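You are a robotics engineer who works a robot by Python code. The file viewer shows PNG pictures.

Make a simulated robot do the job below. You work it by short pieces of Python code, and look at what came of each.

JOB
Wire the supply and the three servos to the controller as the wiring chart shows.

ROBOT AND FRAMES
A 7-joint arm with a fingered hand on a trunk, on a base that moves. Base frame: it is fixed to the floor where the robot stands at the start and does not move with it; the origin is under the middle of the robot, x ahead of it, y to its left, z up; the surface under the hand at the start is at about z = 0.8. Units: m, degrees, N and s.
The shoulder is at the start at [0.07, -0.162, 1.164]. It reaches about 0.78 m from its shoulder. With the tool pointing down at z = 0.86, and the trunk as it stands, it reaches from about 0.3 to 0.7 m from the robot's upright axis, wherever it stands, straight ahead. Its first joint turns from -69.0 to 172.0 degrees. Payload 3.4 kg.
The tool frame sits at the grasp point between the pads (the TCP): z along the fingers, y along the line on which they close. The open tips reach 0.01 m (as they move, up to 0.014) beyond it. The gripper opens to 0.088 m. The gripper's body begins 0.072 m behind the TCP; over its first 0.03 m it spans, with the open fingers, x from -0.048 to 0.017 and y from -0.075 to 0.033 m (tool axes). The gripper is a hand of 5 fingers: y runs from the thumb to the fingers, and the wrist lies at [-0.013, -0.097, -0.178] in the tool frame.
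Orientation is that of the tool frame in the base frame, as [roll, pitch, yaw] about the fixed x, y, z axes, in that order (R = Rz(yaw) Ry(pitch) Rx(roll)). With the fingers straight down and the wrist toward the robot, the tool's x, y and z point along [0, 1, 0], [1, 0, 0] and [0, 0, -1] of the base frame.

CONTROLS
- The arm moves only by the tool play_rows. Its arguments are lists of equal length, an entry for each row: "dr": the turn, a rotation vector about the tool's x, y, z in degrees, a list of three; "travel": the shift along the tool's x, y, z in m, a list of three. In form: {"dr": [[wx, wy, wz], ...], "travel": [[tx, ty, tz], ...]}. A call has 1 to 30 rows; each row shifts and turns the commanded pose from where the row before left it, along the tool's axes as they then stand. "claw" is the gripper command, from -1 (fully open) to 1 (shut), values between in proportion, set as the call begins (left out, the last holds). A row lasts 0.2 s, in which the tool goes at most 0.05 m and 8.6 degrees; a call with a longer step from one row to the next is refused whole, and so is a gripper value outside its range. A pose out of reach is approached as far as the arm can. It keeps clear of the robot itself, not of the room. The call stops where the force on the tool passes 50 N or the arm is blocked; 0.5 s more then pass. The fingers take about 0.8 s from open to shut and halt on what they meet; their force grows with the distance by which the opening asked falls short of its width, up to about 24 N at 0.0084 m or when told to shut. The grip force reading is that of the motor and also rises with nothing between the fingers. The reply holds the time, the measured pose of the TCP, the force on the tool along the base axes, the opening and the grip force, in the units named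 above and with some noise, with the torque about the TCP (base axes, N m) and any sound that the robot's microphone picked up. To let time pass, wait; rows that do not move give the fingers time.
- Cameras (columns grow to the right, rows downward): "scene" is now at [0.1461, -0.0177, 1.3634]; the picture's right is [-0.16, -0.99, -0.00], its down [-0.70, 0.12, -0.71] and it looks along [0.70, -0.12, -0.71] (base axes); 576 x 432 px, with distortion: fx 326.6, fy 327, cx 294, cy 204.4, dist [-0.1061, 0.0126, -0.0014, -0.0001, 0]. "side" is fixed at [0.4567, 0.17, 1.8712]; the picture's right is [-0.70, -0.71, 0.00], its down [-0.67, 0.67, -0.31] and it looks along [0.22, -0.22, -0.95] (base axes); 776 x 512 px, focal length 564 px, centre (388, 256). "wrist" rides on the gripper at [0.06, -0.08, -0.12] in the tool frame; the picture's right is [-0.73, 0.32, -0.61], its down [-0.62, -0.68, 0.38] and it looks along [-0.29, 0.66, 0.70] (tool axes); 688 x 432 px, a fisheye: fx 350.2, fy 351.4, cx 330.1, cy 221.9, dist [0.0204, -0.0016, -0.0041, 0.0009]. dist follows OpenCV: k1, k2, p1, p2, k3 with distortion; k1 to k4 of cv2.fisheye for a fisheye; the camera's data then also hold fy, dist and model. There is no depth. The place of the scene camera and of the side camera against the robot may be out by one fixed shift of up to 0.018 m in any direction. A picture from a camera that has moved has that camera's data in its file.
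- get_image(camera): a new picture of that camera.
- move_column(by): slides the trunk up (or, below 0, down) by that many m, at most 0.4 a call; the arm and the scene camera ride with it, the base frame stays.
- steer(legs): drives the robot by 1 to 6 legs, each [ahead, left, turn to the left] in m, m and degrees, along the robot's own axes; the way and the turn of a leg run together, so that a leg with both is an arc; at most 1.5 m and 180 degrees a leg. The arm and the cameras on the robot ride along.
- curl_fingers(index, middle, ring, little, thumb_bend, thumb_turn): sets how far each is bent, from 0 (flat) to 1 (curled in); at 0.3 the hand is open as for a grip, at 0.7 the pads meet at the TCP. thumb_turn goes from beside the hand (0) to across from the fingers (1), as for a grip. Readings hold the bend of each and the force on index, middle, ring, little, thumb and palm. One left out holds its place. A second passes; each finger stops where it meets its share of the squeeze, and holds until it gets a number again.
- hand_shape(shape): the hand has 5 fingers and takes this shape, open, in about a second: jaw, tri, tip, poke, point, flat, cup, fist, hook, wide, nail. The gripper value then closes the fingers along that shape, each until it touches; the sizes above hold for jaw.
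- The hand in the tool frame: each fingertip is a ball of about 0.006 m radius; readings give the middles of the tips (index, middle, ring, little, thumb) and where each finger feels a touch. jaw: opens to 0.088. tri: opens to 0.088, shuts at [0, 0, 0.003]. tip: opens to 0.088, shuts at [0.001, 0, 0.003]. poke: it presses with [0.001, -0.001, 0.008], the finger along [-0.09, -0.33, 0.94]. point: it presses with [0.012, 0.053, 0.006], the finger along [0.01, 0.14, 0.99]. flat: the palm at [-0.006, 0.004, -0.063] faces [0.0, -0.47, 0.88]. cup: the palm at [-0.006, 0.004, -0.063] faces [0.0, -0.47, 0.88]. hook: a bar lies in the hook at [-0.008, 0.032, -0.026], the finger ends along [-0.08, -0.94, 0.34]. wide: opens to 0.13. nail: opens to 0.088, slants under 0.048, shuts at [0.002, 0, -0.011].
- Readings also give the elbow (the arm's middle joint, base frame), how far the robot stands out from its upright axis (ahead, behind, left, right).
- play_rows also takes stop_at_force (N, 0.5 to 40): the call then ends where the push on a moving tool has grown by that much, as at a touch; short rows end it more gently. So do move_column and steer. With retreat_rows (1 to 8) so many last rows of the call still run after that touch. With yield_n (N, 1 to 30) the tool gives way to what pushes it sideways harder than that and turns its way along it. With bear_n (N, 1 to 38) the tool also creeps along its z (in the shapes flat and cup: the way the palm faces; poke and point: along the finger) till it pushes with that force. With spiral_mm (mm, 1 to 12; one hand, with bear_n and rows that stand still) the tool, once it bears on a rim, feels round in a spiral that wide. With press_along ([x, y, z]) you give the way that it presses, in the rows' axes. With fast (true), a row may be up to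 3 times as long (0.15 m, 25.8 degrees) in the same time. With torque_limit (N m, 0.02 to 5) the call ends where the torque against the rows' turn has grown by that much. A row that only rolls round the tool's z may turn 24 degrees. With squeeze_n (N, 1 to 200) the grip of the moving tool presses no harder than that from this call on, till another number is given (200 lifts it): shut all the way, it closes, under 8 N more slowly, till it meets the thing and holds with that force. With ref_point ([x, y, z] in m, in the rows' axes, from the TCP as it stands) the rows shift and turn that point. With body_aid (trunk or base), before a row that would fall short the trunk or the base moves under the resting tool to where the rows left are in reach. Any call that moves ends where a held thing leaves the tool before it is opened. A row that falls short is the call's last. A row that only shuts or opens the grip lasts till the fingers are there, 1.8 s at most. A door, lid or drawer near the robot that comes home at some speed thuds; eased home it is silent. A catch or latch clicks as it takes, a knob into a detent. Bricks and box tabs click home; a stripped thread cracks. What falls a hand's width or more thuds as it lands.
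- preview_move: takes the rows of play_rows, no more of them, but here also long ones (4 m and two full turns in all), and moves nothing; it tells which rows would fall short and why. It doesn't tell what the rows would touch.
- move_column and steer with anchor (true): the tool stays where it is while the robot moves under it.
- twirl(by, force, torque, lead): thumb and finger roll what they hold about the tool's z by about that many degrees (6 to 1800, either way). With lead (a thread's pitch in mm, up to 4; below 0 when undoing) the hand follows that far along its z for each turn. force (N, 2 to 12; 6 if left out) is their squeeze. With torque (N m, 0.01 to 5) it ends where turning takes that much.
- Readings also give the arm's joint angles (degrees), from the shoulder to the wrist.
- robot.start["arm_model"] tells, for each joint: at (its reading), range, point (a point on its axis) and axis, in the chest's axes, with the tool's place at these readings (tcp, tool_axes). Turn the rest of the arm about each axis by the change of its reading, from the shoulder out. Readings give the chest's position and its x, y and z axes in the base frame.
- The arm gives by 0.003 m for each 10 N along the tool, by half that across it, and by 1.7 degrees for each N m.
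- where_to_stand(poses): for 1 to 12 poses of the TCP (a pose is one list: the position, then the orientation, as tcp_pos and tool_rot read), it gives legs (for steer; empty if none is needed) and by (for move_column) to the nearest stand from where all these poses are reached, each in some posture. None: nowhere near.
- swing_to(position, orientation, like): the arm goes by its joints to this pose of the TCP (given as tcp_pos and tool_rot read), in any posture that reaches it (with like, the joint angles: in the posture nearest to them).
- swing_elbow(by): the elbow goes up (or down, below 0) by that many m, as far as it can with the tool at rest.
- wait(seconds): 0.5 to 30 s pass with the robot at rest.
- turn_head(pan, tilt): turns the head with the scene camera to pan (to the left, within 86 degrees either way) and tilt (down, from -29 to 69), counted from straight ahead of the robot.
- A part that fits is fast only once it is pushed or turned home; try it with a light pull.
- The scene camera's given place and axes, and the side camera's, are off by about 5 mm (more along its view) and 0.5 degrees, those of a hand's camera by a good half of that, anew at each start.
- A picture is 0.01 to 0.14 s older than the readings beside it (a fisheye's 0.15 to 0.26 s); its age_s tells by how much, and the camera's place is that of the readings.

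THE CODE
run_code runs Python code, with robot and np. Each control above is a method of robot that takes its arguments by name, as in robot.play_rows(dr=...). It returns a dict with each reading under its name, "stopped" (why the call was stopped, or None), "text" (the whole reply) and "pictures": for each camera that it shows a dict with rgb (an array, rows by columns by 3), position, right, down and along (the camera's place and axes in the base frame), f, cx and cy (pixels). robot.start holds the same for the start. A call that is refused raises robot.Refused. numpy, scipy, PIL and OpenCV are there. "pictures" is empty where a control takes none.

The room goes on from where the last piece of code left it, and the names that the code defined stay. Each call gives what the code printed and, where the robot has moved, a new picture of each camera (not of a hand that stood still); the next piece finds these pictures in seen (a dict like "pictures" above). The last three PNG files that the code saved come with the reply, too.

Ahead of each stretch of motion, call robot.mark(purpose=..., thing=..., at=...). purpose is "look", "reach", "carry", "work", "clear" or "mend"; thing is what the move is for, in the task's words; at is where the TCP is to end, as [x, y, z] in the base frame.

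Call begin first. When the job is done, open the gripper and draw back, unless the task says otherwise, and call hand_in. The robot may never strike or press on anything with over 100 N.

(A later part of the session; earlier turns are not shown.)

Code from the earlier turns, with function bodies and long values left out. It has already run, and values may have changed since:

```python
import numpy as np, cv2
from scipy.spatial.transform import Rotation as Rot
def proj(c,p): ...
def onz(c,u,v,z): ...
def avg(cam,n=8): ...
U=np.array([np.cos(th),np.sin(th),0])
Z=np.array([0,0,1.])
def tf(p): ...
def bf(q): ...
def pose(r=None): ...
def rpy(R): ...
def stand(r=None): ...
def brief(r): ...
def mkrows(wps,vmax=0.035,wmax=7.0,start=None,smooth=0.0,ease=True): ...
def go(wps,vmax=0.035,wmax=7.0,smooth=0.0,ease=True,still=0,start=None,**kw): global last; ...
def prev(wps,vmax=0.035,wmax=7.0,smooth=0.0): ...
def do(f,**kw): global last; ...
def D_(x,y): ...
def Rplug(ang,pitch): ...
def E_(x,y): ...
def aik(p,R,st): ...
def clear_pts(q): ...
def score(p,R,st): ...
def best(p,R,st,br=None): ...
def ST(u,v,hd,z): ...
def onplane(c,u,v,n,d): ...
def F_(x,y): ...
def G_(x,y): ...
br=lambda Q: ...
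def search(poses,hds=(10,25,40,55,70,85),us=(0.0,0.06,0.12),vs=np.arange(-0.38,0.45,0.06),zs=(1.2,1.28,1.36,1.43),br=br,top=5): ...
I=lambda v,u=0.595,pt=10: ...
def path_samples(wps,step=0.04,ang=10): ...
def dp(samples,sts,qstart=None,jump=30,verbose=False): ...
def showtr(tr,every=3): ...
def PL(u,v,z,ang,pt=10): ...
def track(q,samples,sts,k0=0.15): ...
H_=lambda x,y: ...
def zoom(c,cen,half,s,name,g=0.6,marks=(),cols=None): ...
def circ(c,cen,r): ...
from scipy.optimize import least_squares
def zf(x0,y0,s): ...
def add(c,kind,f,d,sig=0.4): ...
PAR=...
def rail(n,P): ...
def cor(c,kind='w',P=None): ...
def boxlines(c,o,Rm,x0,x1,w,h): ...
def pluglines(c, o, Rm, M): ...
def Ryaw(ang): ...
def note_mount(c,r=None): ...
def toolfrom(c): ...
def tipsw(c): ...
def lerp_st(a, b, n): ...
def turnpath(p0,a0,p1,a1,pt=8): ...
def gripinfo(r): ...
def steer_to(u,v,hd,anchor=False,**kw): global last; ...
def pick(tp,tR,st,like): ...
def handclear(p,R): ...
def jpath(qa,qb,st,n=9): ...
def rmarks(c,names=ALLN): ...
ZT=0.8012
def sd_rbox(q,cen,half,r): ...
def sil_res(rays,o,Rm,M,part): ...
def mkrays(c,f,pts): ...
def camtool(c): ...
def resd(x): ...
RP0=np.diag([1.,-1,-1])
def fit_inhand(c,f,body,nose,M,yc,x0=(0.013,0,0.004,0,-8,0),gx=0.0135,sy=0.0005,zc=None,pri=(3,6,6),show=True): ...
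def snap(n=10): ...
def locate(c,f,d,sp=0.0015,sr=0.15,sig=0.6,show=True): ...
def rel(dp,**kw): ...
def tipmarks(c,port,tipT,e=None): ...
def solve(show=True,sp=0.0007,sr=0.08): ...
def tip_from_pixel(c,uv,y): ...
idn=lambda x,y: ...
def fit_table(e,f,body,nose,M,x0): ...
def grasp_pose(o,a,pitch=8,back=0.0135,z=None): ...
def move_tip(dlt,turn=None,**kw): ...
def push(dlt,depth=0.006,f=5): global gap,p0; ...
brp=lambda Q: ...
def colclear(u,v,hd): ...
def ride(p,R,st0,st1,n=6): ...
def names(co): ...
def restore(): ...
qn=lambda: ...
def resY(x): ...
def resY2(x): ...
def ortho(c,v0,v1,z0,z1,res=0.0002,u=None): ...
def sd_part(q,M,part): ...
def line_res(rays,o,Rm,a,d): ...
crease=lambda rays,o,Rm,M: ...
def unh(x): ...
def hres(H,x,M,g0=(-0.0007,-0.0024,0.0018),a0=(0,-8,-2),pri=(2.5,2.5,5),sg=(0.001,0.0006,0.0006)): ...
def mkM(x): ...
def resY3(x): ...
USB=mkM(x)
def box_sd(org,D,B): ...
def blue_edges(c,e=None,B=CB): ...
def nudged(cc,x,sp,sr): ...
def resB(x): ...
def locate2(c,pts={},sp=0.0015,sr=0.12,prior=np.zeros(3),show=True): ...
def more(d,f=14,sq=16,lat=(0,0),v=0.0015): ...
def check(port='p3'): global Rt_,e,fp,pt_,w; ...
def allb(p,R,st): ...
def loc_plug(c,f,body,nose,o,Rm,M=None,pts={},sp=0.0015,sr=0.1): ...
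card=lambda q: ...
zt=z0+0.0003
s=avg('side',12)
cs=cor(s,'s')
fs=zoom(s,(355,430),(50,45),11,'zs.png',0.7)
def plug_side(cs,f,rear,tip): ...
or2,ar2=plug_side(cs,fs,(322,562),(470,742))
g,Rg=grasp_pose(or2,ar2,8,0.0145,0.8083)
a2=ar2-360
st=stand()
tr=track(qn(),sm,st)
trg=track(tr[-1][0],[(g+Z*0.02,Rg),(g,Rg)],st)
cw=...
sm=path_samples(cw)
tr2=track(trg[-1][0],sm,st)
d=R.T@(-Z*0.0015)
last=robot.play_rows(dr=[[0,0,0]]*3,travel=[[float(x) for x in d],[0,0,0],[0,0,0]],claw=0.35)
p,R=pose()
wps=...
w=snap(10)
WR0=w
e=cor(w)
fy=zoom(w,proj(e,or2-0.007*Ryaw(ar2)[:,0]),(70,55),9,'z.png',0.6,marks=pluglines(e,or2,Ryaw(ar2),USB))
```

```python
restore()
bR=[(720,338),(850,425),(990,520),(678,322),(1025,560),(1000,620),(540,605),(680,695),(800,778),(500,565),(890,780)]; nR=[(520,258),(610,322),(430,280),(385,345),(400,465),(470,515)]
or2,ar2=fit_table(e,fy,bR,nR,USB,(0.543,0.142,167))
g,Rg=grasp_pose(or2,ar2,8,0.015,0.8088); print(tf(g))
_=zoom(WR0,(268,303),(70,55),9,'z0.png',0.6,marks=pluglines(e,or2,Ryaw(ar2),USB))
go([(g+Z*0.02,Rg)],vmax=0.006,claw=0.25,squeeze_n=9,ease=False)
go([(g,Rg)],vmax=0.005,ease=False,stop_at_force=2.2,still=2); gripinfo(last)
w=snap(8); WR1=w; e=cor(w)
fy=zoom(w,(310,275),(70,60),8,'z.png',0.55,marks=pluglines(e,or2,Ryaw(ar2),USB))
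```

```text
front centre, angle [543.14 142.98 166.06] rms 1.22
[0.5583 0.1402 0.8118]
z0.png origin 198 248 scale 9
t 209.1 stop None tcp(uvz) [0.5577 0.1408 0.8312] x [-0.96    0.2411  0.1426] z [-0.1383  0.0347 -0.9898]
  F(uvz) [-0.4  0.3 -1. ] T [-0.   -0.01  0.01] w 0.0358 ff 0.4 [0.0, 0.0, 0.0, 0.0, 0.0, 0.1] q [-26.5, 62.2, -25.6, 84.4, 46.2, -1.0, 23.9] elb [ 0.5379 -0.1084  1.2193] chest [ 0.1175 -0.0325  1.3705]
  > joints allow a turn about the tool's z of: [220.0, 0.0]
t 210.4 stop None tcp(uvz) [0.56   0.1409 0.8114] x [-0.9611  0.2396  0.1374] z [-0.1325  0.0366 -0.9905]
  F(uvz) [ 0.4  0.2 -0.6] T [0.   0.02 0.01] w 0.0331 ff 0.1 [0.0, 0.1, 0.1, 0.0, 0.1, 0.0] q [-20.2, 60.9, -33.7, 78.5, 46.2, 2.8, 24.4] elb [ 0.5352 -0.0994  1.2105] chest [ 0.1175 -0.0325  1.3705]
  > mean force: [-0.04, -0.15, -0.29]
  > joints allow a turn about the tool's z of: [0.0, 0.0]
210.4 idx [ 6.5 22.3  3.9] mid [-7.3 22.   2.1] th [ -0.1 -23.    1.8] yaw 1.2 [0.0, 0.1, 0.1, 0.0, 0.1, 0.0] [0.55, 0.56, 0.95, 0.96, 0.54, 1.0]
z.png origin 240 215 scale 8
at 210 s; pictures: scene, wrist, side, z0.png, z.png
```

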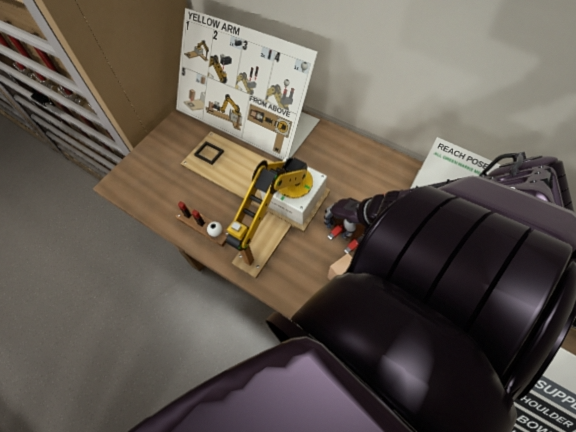

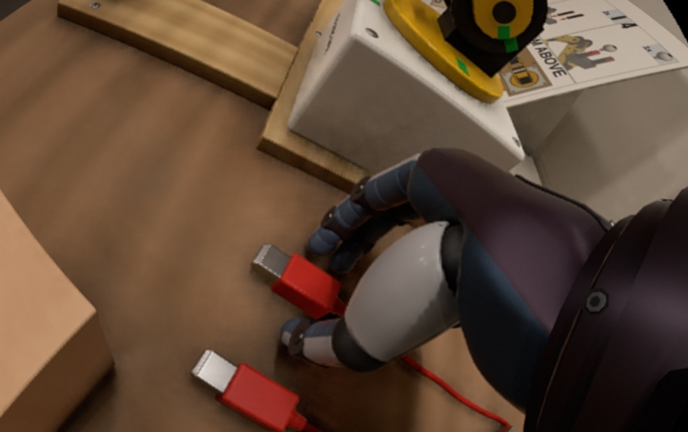

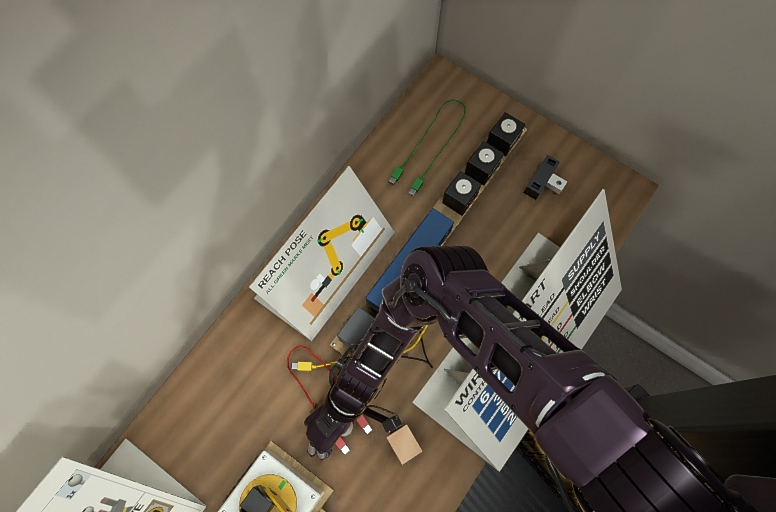

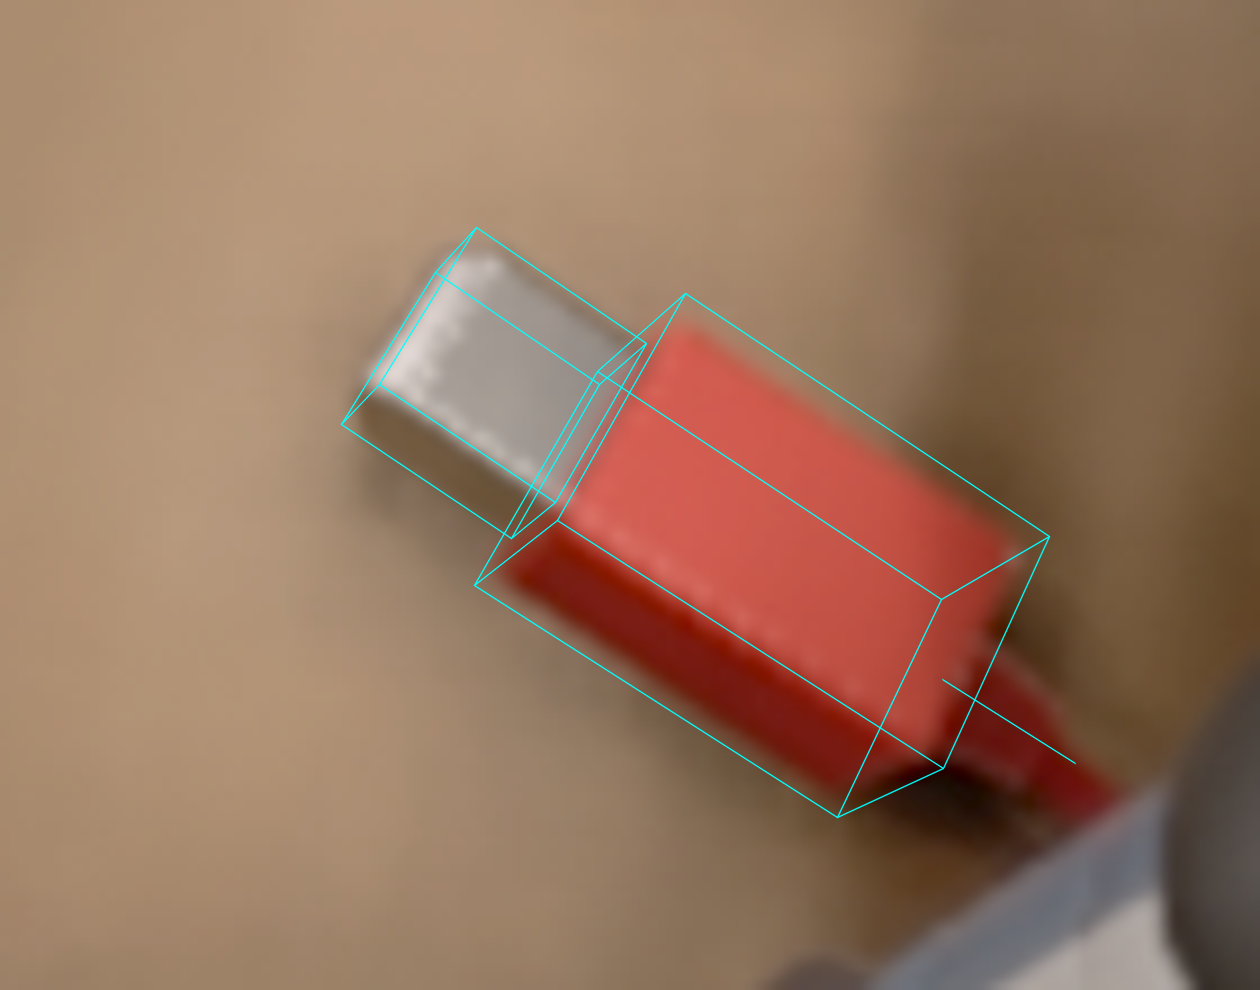

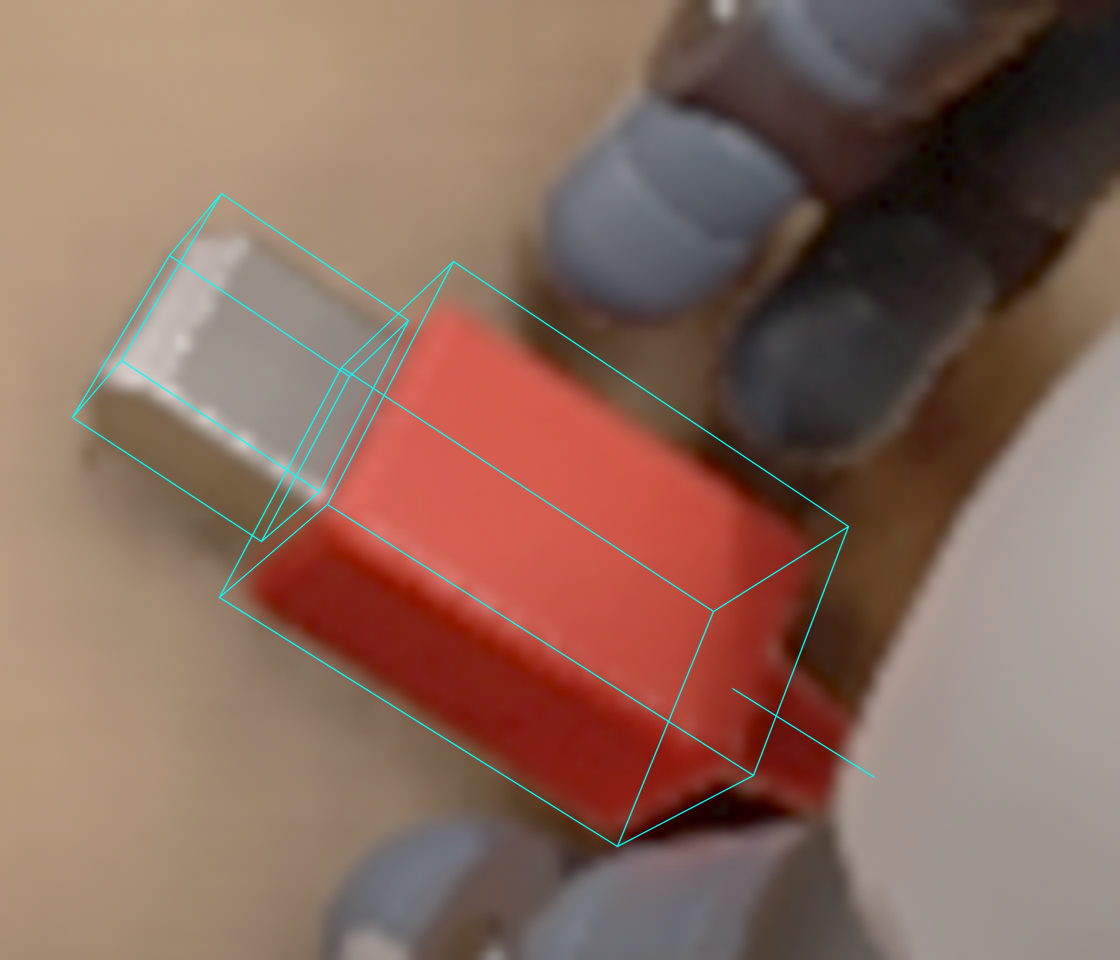

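```python
def close_on(dw=np.zeros(3)):
    global last
    p,R=pose(); d=R.T@dw
    last=robot.play_rows(dr=[[0,0,0]]*5,travel=[[float(x) for x in d]]+[[0,0,0]]*4,claw=1,squeeze_n=9); brief(last); gripinfo(last)
close_on(Ryaw(ar2)[:,0]*0.0012)
w=snap(10); WR2=w; e=cor(w)
fy=zoom(w,(305,280),(55,45),11,'z.png',0.55)
```

```text
t 211.9 stop None tcp(uvz) [0.5588 0.1408 0.8113] x [-0.9611  0.2396  0.1374] z [-0.1325  0.0366 -0.9905]
  F(uvz) [-1.3 -0.4  1. ] T [ 0.01 -0.    0.01] w 0.0133 ff 9.2 [2.0, 2.7, 0.1, 0.0, 4.0, 0.0] q [-20.6, 60.5, -32.9, 78.7, 46.0, 2.5, 24.1] elb [ 0.5322 -0.0986  1.2059] chest [ 0.1173 -0.0325  1.3704]
  > mean force: [-0.06, 0.42, 0.79]
  > touch: [[0.0066, 0.0055, 0.0029], [-0.0093, 0.0059, 0.0055], -, -, [0.001, -0.0107, 0.0022]]
  > joints allow a turn about the tool's z of: [0.0, 0.0]
211.9 idx [ 7.2 10.3  2.4] mid [-7.3  9.4  3.1] th [  0.8 -15.5   2.2] yaw 3.6 [2.0, 2.7, 0.1, 0.0, 4.0, 0.0] [0.66, 0.67, 0.95, 0.97, 0.61, 1.0]
z.png origin 250 235 scale 11
at 212 s; pictures: scene, wrist, side, z.png
```

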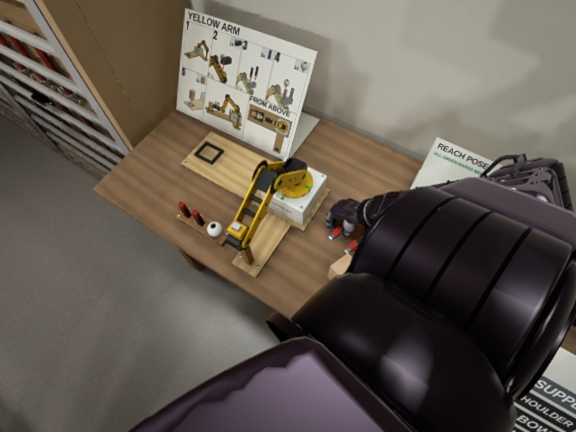

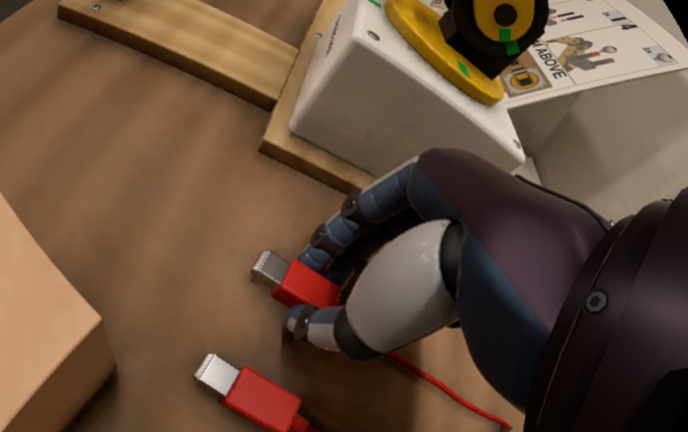

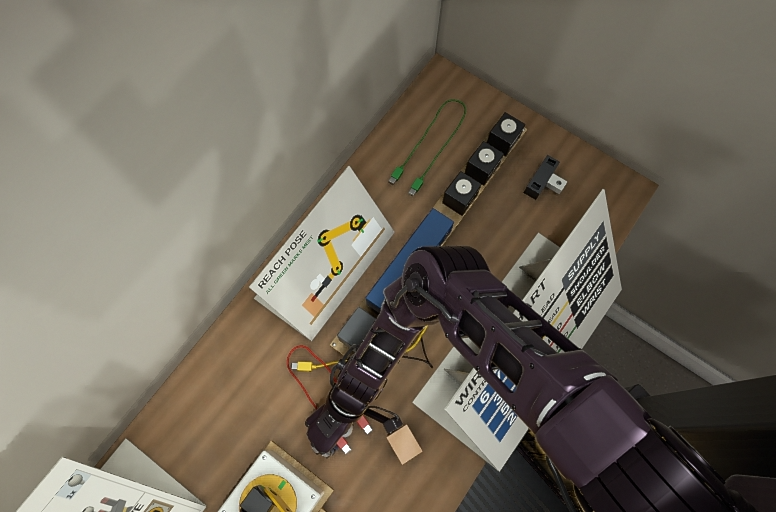

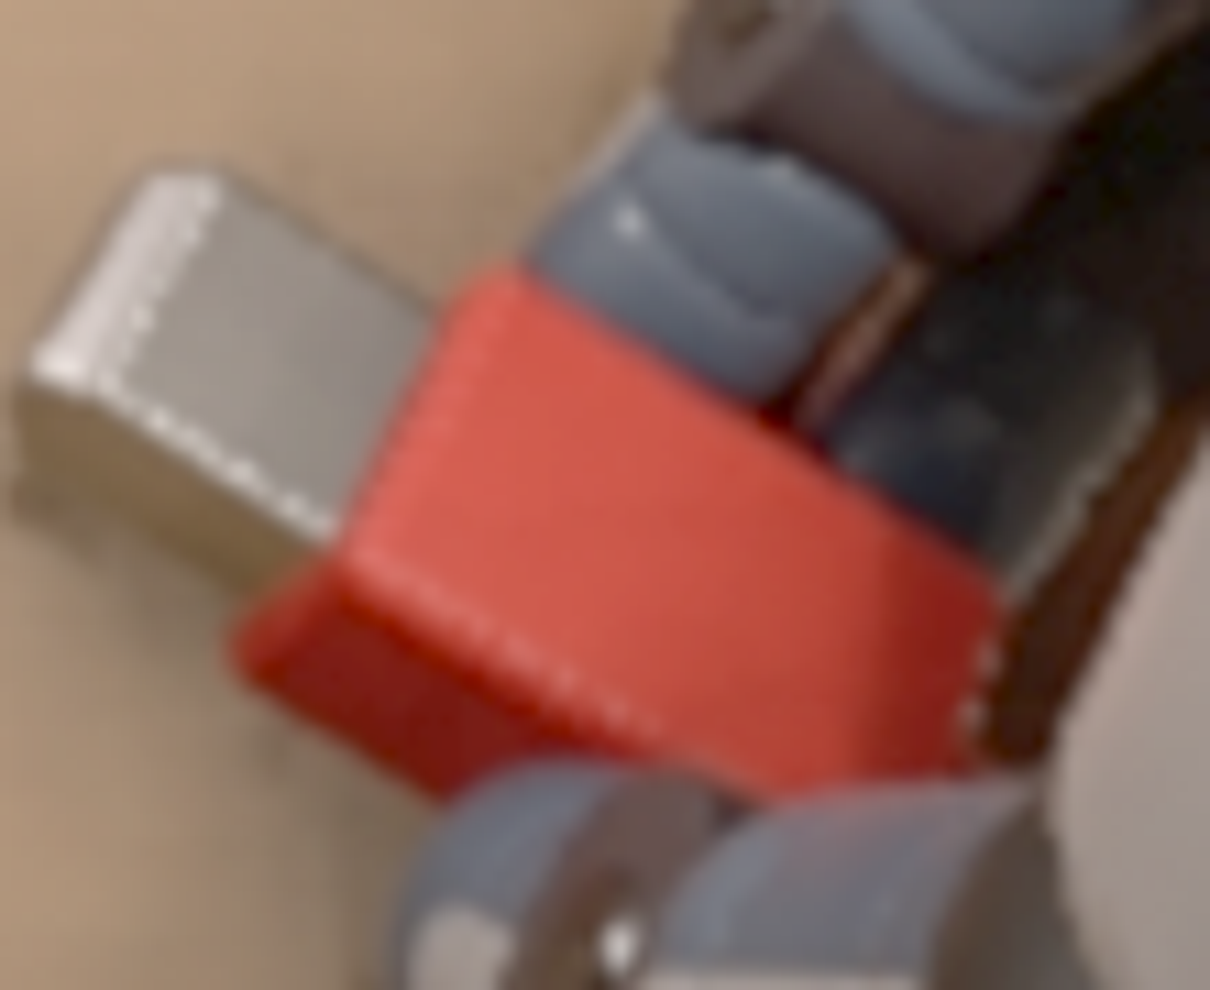

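```python
restore()
o_,a_=fit_table(e,fy,[(560,290),(750,412),(950,545),(495,265),(1005,600),(985,720),(280,700),(420,795),(225,650),(270,595)],[(260,190),(400,290),(110,215),(45,320),(90,505),(200,572)],USB,(0.543,0.143,166))
pT,RT=toolfrom(WR2); oT=RT.T@(o_-pT); RmT=RT.T@Ryaw(a_); G0=oT-0.0145*RmT[:,0]
print('in hand',oT.round(4),Rot.from_matrix(RmT@RP0.T).as_euler('xyz',degrees=True).round(1),'grip',G0.round(4),'tip',(oT+USB['nl']*RmT[:,0]).round(4))
p,R=pose(); a2=a_-360
cw1=[(p+bf([0.004,0,0.012]),R),PL(0.585,0.135,0.85,a2,8),PL(0.65,0.115,0.925,a2+8,8),PL(0.715,0.08,1.01,a2+20,8),PL(0.675,0.02,1.035,-155,8)]
sm=path_samples([(p,R)]+cw1); tr=track(qn(),sm,stand()); showtr(tr,2); print([handclear(*s) for s in sm[::2]])
robot.mark(purpose='carry',thing='red lead, first plug to controller port 5',at=[float(x) for x in bf([0.60,-0.2842,0.836])])
go(cw1,vmax=0.025,smooth=0.025,still=1); gripinfo(last)
```

```text
front centre, angle [542.98 140.29 166.94] rms 1.44
in hand [ 0.015  -0.0036  0.0057] [ 0.3 -8.  -1. ] grip [ 0.0006 -0.0033  0.0037] tip [ 0.0269 -0.0038  0.0074]
    0 [-19.  61. -34.  78.  46.   3.  25.] 0.126 47 [ 0.54 -0.1   1.21]
    2 [-21.  70. -36.  83.  49.   6.  29.] 0.16 45 [ 0.56 -0.09  1.25]
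    4 [-10.  84. -55.  82.  39.  18.  46.] 0.173 56 [ 0.59 -0.07  1.31]
    6 [ -7.  91. -60.  77.  24.  31.  62.] 0.17 50 [ 0.59 -0.07  1.35]
    8 [ -8.  96. -59.  66.  15.  48.  67.] 0.126 33 [ 0.59 -0.06  1.38]
    10 [ -9. 104. -71.  74.  20.  59.  46.] 0.14 22 [ 0.59 -0.06  1.42]
[(0.002, 0.049), (0.041, 0.061), (0.086, 0.073), (0.069, 0.102), (0.047, 0.145), (0.082, 0.154)]
t 215.4 stop None tcp(uvz) [0.6731 0.0205 1.0347] x [-0.8963 -0.4199  0.1426] z [-0.1299 -0.0589 -0.9898]
  F(uvz) [ 0.1 -0.6  0.1] T [ 0.04 -0.03  0.01] w 0.0126 ff 9.4 [4.4, 3.9, 0.1, 0.1, 8.3, 0.1] q [-12.1, 105.1, -70.0, 75.4, 22.9, 58.6, 43.5] elb [ 0.5892 -0.0555  1.4232] chest [ 0.1181 -0.0326  1.3704]
  > touch: [[0.0079, 0.0052, 0.0035], [-0.007, 0.007, 0.0031], -, -, [0.0003, -0.0106, 0.0021]]
  > joints allow a turn about the tool's z of: [60.0, -40.0]
215.4 idx [8.1 8.7 3.8] mid [-7.3  9.4  3.1] th [ -0.4 -15.    1.6] yaw -2.6 [4.4, 3.9, 0.1, 0.1, 8.3, 0.1] [0.67, 0.67, 1.0, 1.0, 0.62, 1.0]
at 215 s; pictures: scene, wrist, side
```

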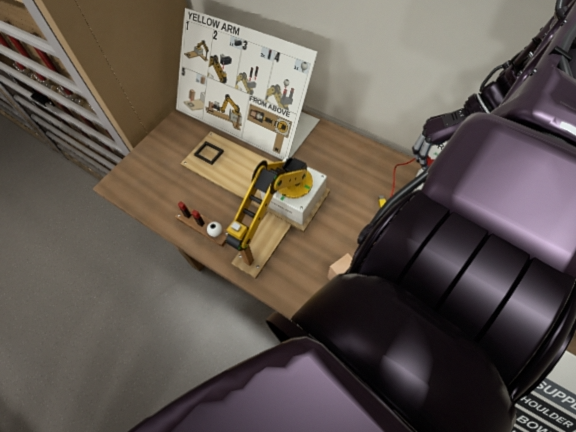

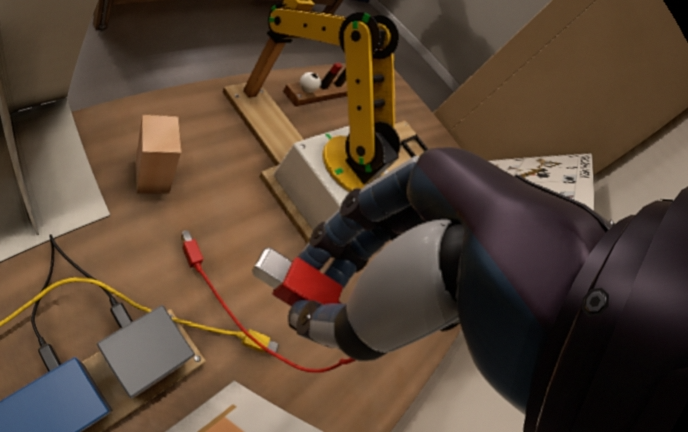

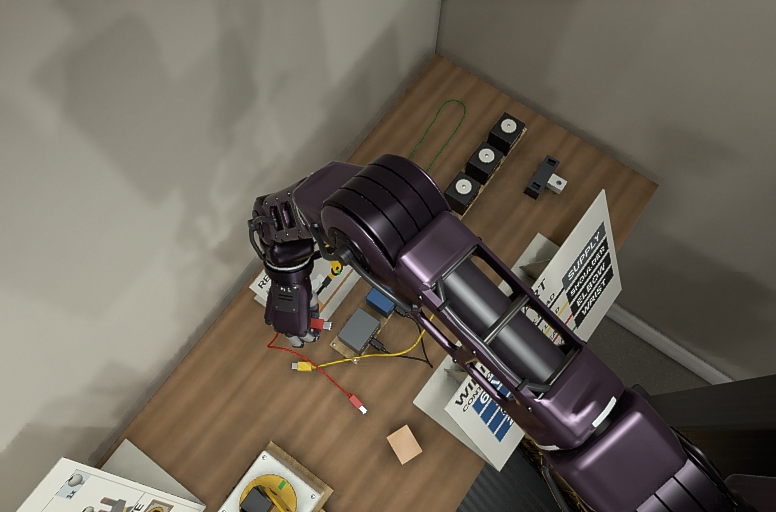

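```python
restore()
tipT=oT+USB['nl']*RmT[:,0]; R5=Rplug(-1.5,8)
pE=rail('p5',PAR)-U*0.014-R5@tipT; print(tf(pE))
wps=[PL(0.625,-0.06,1.005,-110,8),PL(0.58,-0.16,0.94,-55,8),PL(0.565,-0.255,0.88,-14,8),(pE+bf([-0.005,0.004,0.012]),R5),(pE,R5)]
sm=path_samples([pose()]+wps); tr=track(qn(),sm,stand()); showtr(tr,3); print([handclear(*s) for s in sm[::2]])
go(wps,vmax=0.028,smooth=0.02,still=3); gripinfo(last)
w=snap(10); W1r=w; e,pt_,Rt_=locate2(w)
fp=zoom(w,(305,280),(55,45),11,'zp.png',0.5,marks=pluglines(camtool(w),oT,RmT,USB)+tipmarks(w,'p5',tipT,e))
fb=zoom(w,(330,110),(130,110),5,'z.png',0.5,marks=[proj(e,rail(n,PAR)) for n in ('ctl_TBR','ctl_TFR','sh_TFL','sh_TBL','sh_TFR','sh_TBR','f_horn','el_TFL','el_TBL')])
print('tip to port',tf(rail('p5',PAR)-(pt_+Rt_@tipT))*1e3,tf(Rt_@RmT[:,0]))
```

```text
[ 0.5727 -0.2874  0.8366]
    0 [-12. 105. -69.  75.  22.  59.  44.] 0.142 22 [ 0.59 -0.06  1.42]
    3 [-14. 102. -68.  74.   6.  64.  29.] 0.146 17 [ 0.59 -0.06  1.41]
    6 [-17. 101. -67.  79. -12.  60.  15.] 0.17 21 [ 0.59 -0.06  1.4 ]
    9 [-21.  98. -66.  86. -33.  49.   7.] 0.195 32 [ 0.59 -0.06  1.39]
    12 [-27.  94. -65.  93. -64.  36.  11.] 0.195 39 [ 0.59 -0.07  1.36]
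    15 [ -32.   86.  -67.   94. -107.   30.   28.] 0.14 34 [ 0.58 -0.09  1.33]
    18 [ -34.   75.  -70.   85. -142.   31.   40.] 0.107 22 [ 0.56 -0.12  1.28]
    19 [ -33.   72.  -71.   80. -139.   30.   36.] 0.112 25 [ 0.55 -0.13  1.27]
[(0.083, 0.154), (0.095, 0.142), (0.112, 0.13), (0.129, 0.113), (0.13, 0.092), (0.112, 0.07), (0.103, 0.05), (0.095, 0.035), (0.071, 0.019), (0.04, 0.019)]
t 221.7 stop None tcp(uvz) [ 0.5773 -0.29    0.8385] x [ 0.9893 -0.0224  0.1444] z [ 0.1442 -0.0085 -0.9895]
  F(uvz) [-0.4  0.2 -0.3] T [-0.01  0.02  0.03] w 0.0129 ff 9.1 [4.9, 3.0, 0.1, 0.1, 8.0, 0.1] q [-34.0, 72.7, -69.8, 79.6, -138.9, 29.5, 36.3] elb [ 0.5537 -0.1242  1.2671] chest [ 0.1172 -0.0309  1.3717]
  > mean force: [-0.18, 0.13, -0.31]
  > touch: [[0.0068, 0.0062, 0.003], [-0.0083, 0.0055, 0.0031], -, -, [-0.0007, -0.0105, 0.0018]]
  > joints allow a turn about the tool's z of: [10.0, -20.0]
221.7 idx [6.8 9.  3.6] mid [-7.4 10.3  2.9] th [ -0.4 -15.    1.6] yaw -5.2 [4.9, 3.0, 0.1, 0.1, 8.0, 0.1] [0.67, 0.67, 1.0, 1.0, 0.61, 1.0]
36 edge pts; shift uvz mm [ 0.05 -0.15 -0.6 ] turn [ 0.01 -0.   -0.02] rms 0.13
zp.png origin 250 235 scale 11
z.png origin 200 0 scale 5
tip to port [ 8.4559  3.5378 -1.7243] [ 1.     -0.0056  0.0052]
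at 222 s; pictures: scene, wrist, side, zp.png, z.png
```

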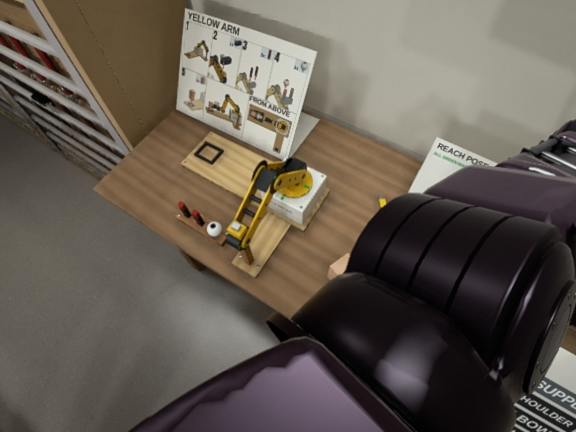

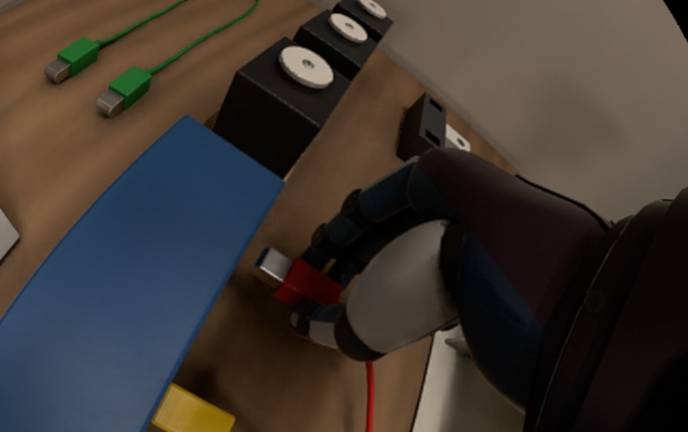

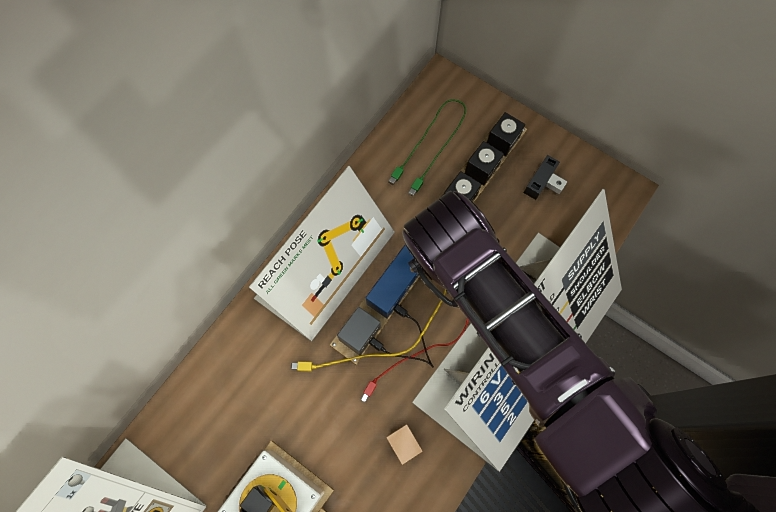

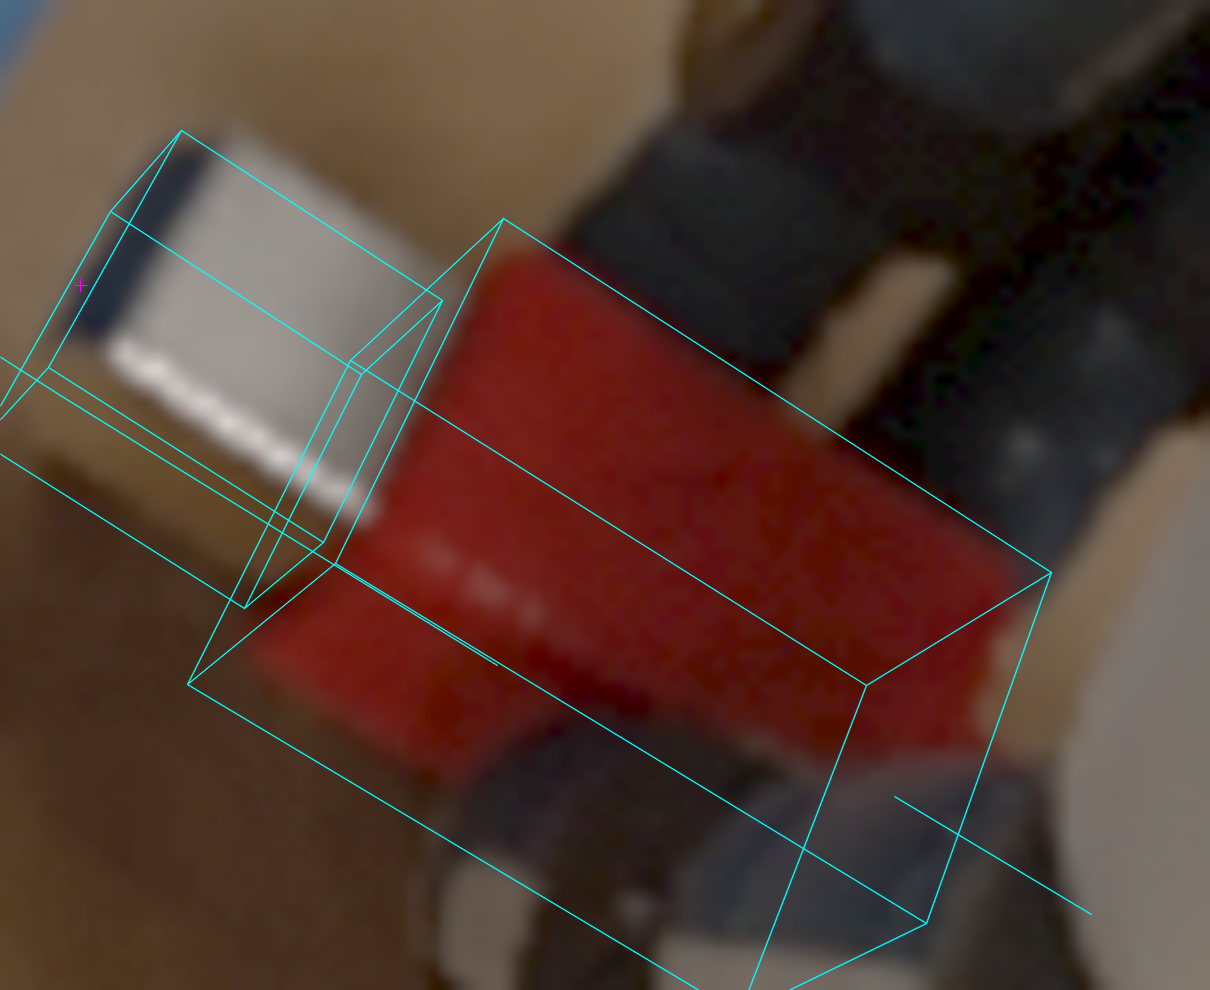

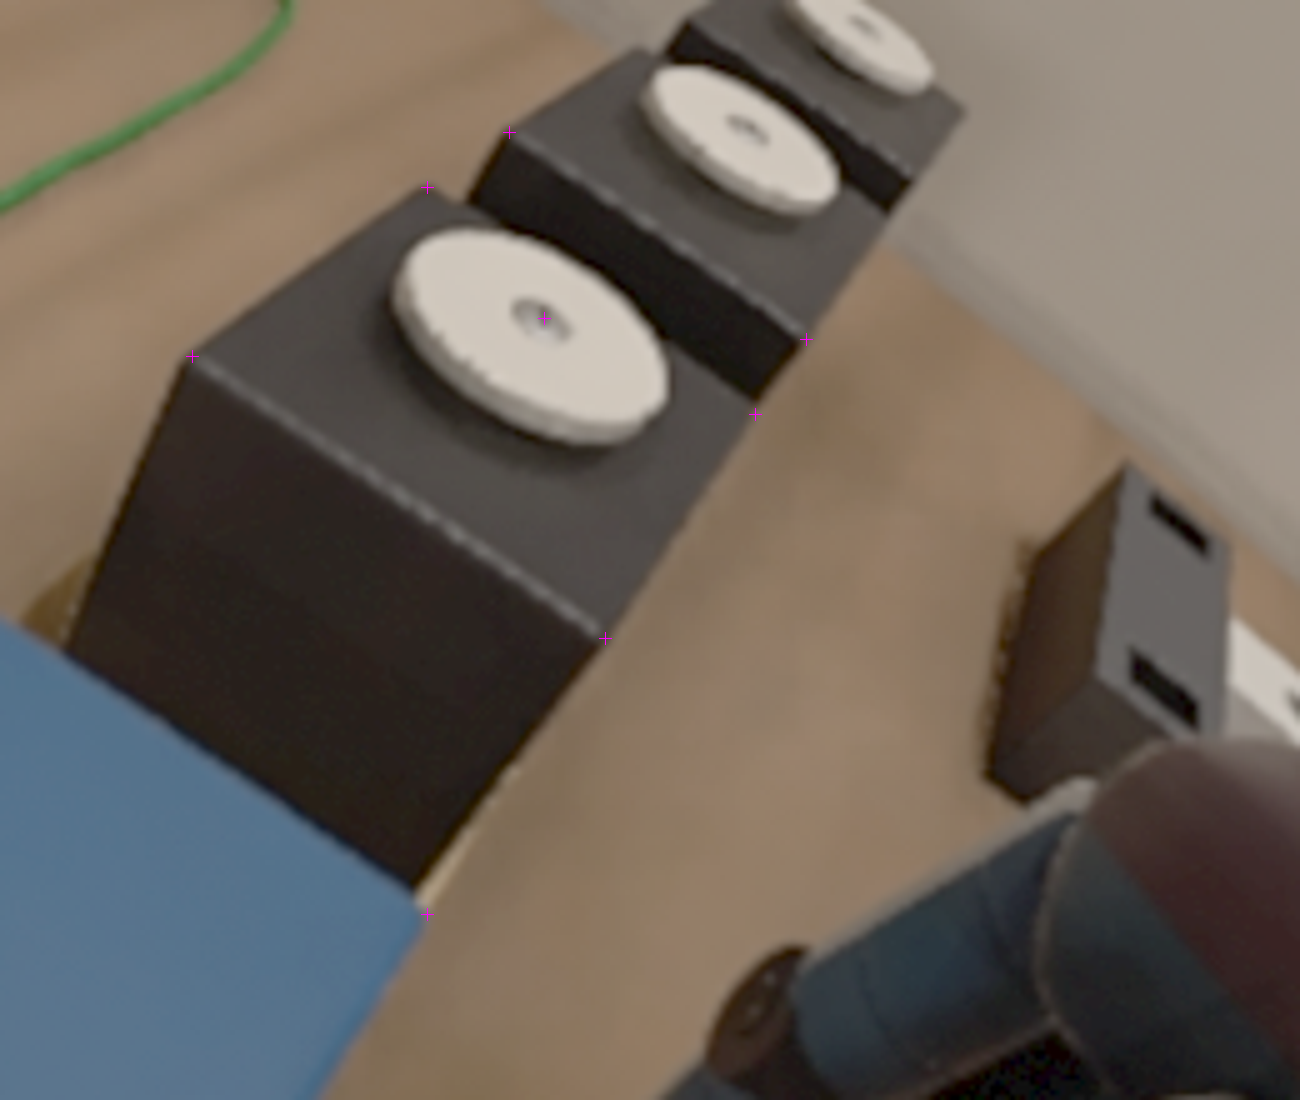

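```python
restore()
def refit(c,f,b,n,cr,g0,a0,pri=(2.5,2.5,4),sg=(0.001,0.0007,0.0006)):
    global oT,RmT,tipT
    ct=camtool(c); H=dict(b=mkrays(ct,f,b),n=mkrays(ct,f,n))
    if cr: H['c']=mkrays(ct,f,cr)
    s=least_squares(lambda x:hres(H,x,USB,g0=np.array(g0),a0=np.array(a0),pri=pri,sg=sg),np.r_[np.array(g0)*1e3+[14.4,0,2],a0]+1e-3,jac='3-point',loss='soft_l1',f_scale=2)
    oT,RmT=unh(s.x); tipT=oT+USB['nl']*RmT[:,0]; print('in hand',s.x.round(1),'rms',np.sqrt(np.mean(s.fun**2)).round(2),'grip',(oT-0.0145*RmT[:,0]).round(4),'tip',tipT.round(4))
refit(W1r,fp,[(600,272),(780,405),(980,545),(530,245),(1022,585),(985,700),(300,700),(420,770),(245,650),(285,600)],[(270,148),(420,255),(145,180),(70,305),(200,135),(90,478),(230,570)],[(215,165),(165,255),(120,330)],(G0[0],-0.0025,G0[2]-0.0003),(0,-8,-1))
_=zoom(W1r,(305,280),(55,45),11,'zp0.png',0.5,marks=pluglines(camtool(W1r),oT,RmT,USB))
dlt=rail('p5',PAR)-(pt_+Rt_@tipT); print('tip to port',tf(dlt)*1e3,tf(Rt_@RmT[:,0]))
robot.mark(purpose='work',thing='red lead, first plug into controller port 5',at=[float(x) for x in pose()[0]+dlt+U*0.012])
push(dlt,0.009,7); check('p5')
```

```text
in hand [15.1 -2.6  5.2  2.5 -9.2  0.8] rms 1.74 grip [ 0.0008 -0.0029  0.0028] tip [ 0.027  -0.0025  0.0071]
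zp0.png origin 250 235 scale 11
tip to port [ 8.4803  4.8381 -2.0013] [ 0.9991 -0.0379 -0.0166]
t 225.3 stop stopped in row 15: the force on the tool changed by as much as was asked; the commanded pose now lies on the row's line, as far along as the tool got tcp(uvz) [ 0.589  -0.2853  0.8368] x [ 0.9899 -0.0259  0.1392] z [ 0.1391 -0.0054 -0.9903]
  F(uvz) [-0.1  0.3  0. ] T [-0.01 -0.01 -0.02] w 0.0108 ff 9.1 [3.9, 2.3, 0.0, 0.0, 6.3, 0.0] q [-32.1, 72.9, -70.4, 77.3, -133.7, 28.4, 30.7] elb [ 0.555  -0.1234  1.2674] chest [ 0.1172 -0.0309  1.3717]
  > touch: [[0.0074, 0.0046, 0.0026], [-0.0057, 0.0061, 0.0041], -, -, [0.0002, -0.0099, 0.0013]]
  > joints allow a turn about the tool's z of: [10.0, -20.0]
  > stopped in row 15: the force on the tool changed by as much as was asked; the commanded pose now lies on the row's line, as far along as the tool got
225.3 idx [7.1 6.9 2.6] mid [-7.4  8.1  2.9] th [  0.2 -10.7   1. ] yaw -4.7 [3.9, 2.3, 0.0, 0.0, 6.3, 0.0] [0.7, 0.68, 1.0, 1.0, 0.63, 1.0]
past the face mm 3.2
39 edge pts; shift uvz mm [ 0.56  0.98 -1.27] turn [ 0.03 -0.    0.  ] rms 0.19
zp.png origin 250 235 scale 11
tip to port [-4.1087 -0.6005  0.6181]
at 225 s; pictures: scene, wrist, side, zp0.png, zp.png
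```

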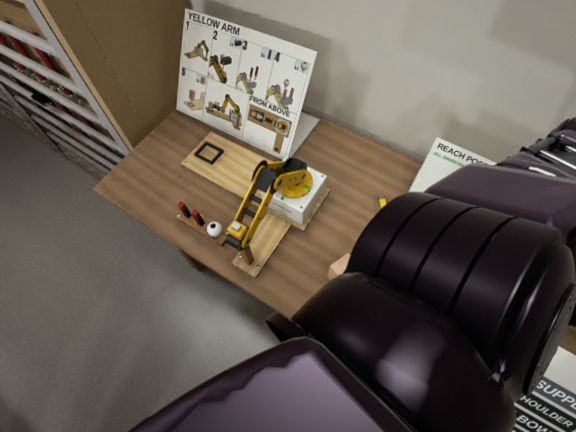

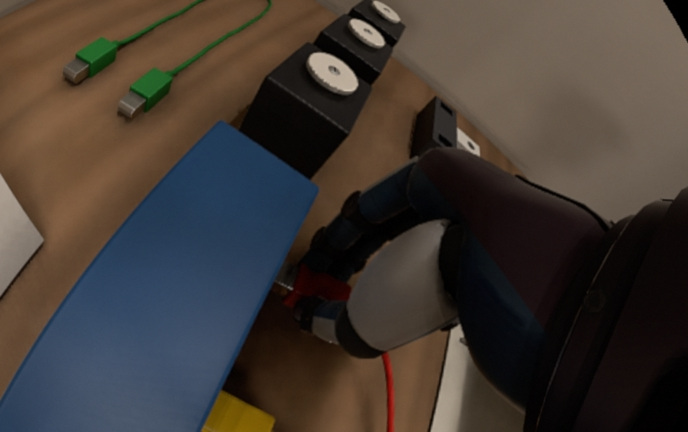

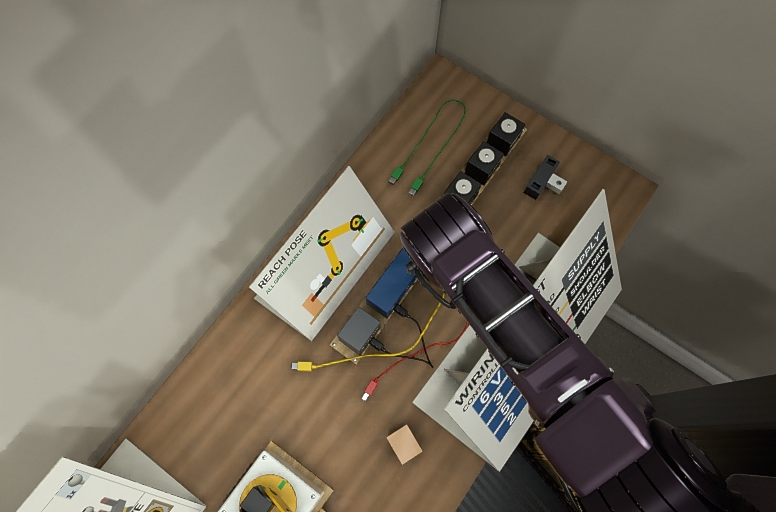

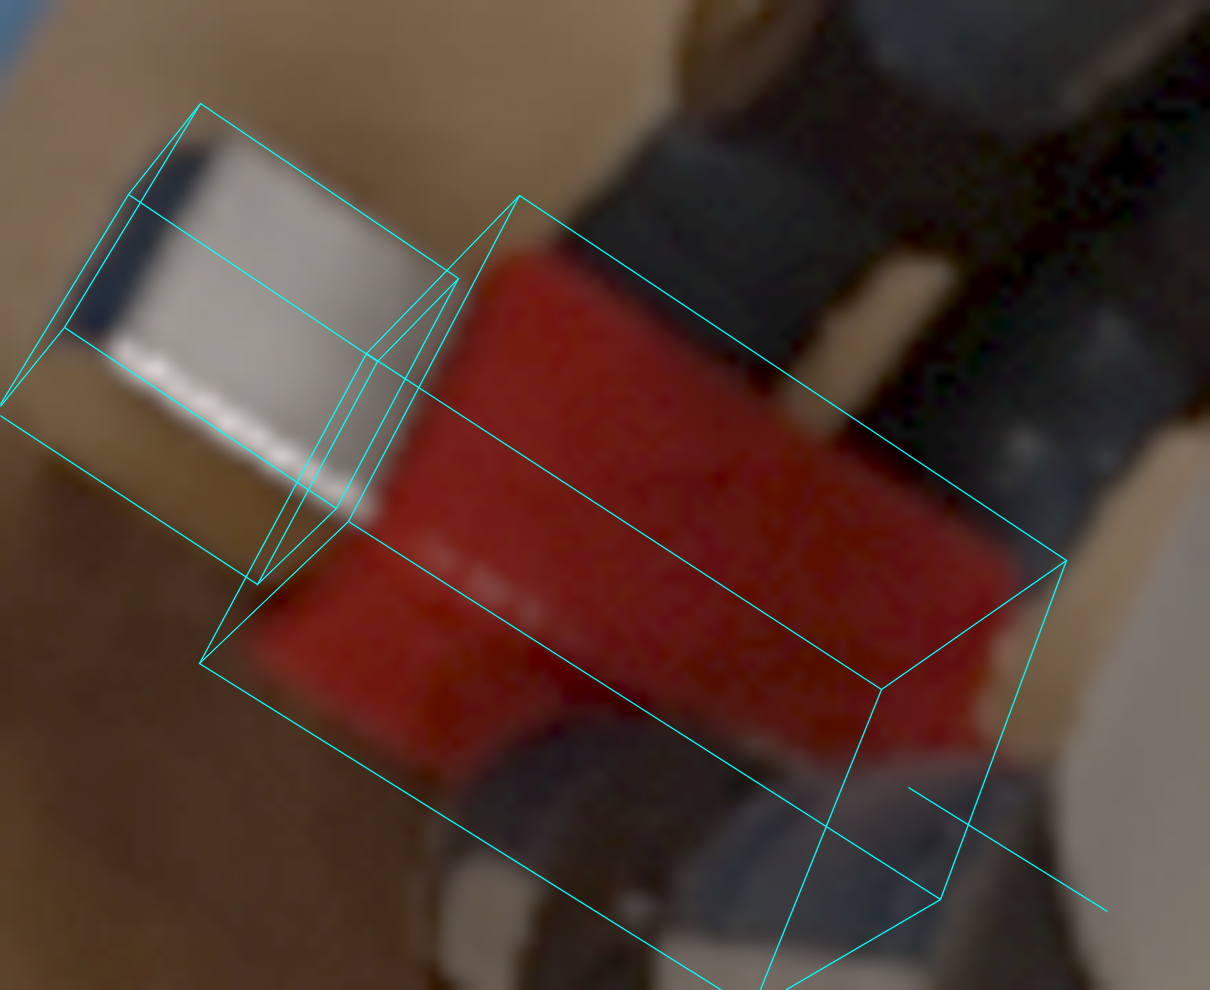

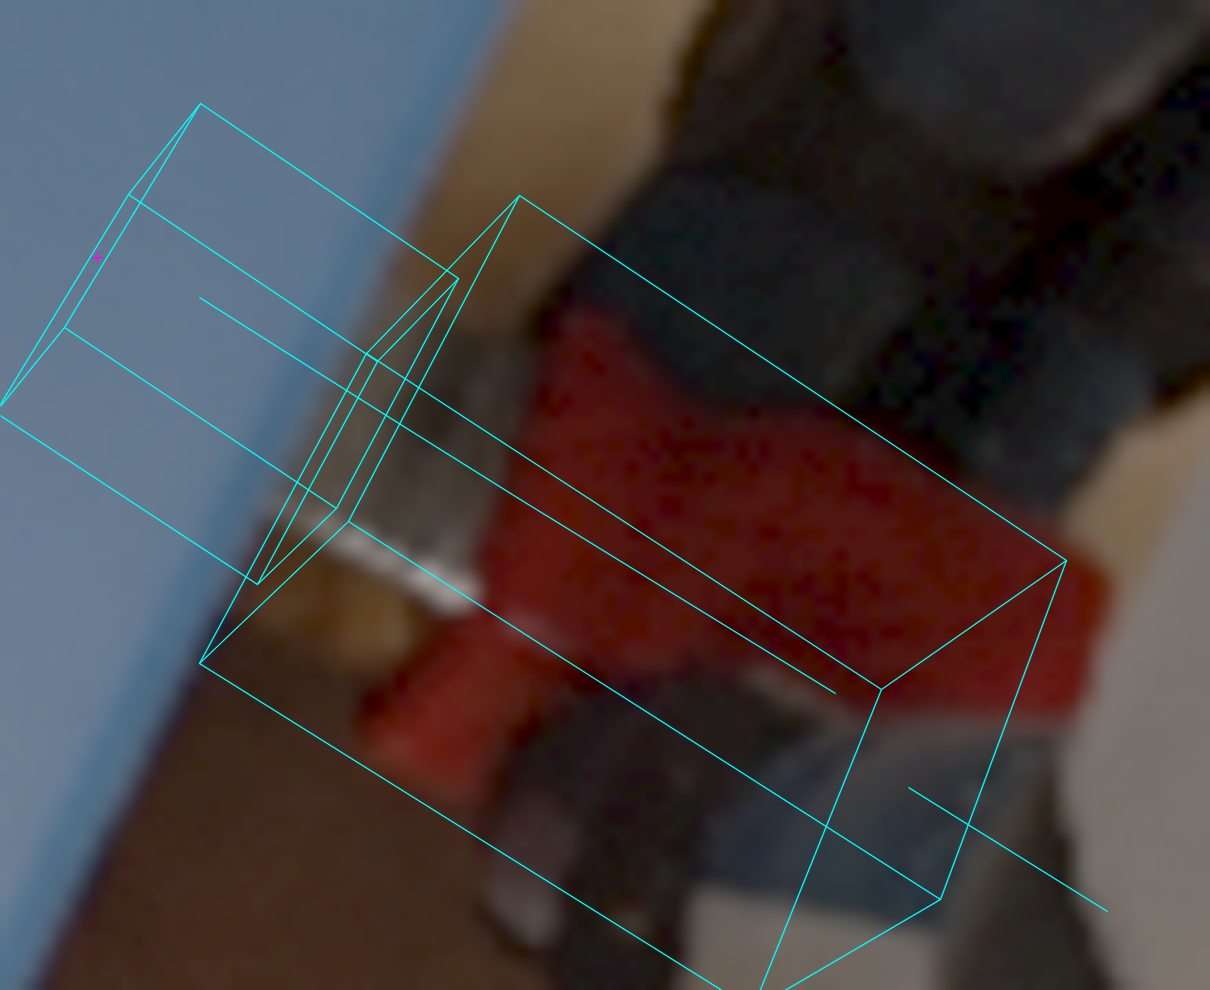

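```python
w=snap(25); W2r=w; e,pt_,Rt_=locate2(w)
def zoomb(c,cen,half,s,name,gain=2.2,g=0.6,marks=()):
    d=dict(c); d['rgb']=np.clip(c['rgb'].astype(float)*gain,0,255).astype(np.uint8); return zoom(d,cen,half,s,name,g,marks)
fp=zoomb(w,(312,285),(50,42),12,'zp.png')
r=robot.get_image(camera='wrist'); print(r['text'])
```

```text
39 edge pts; shift uvz mm [ 0.57  0.98 -1.27] turn [ 0.03 -0.    0.  ] rms 0.19
zp.png origin 262 243 scale 12
taken
at 225 s; pictures: zp.png
```

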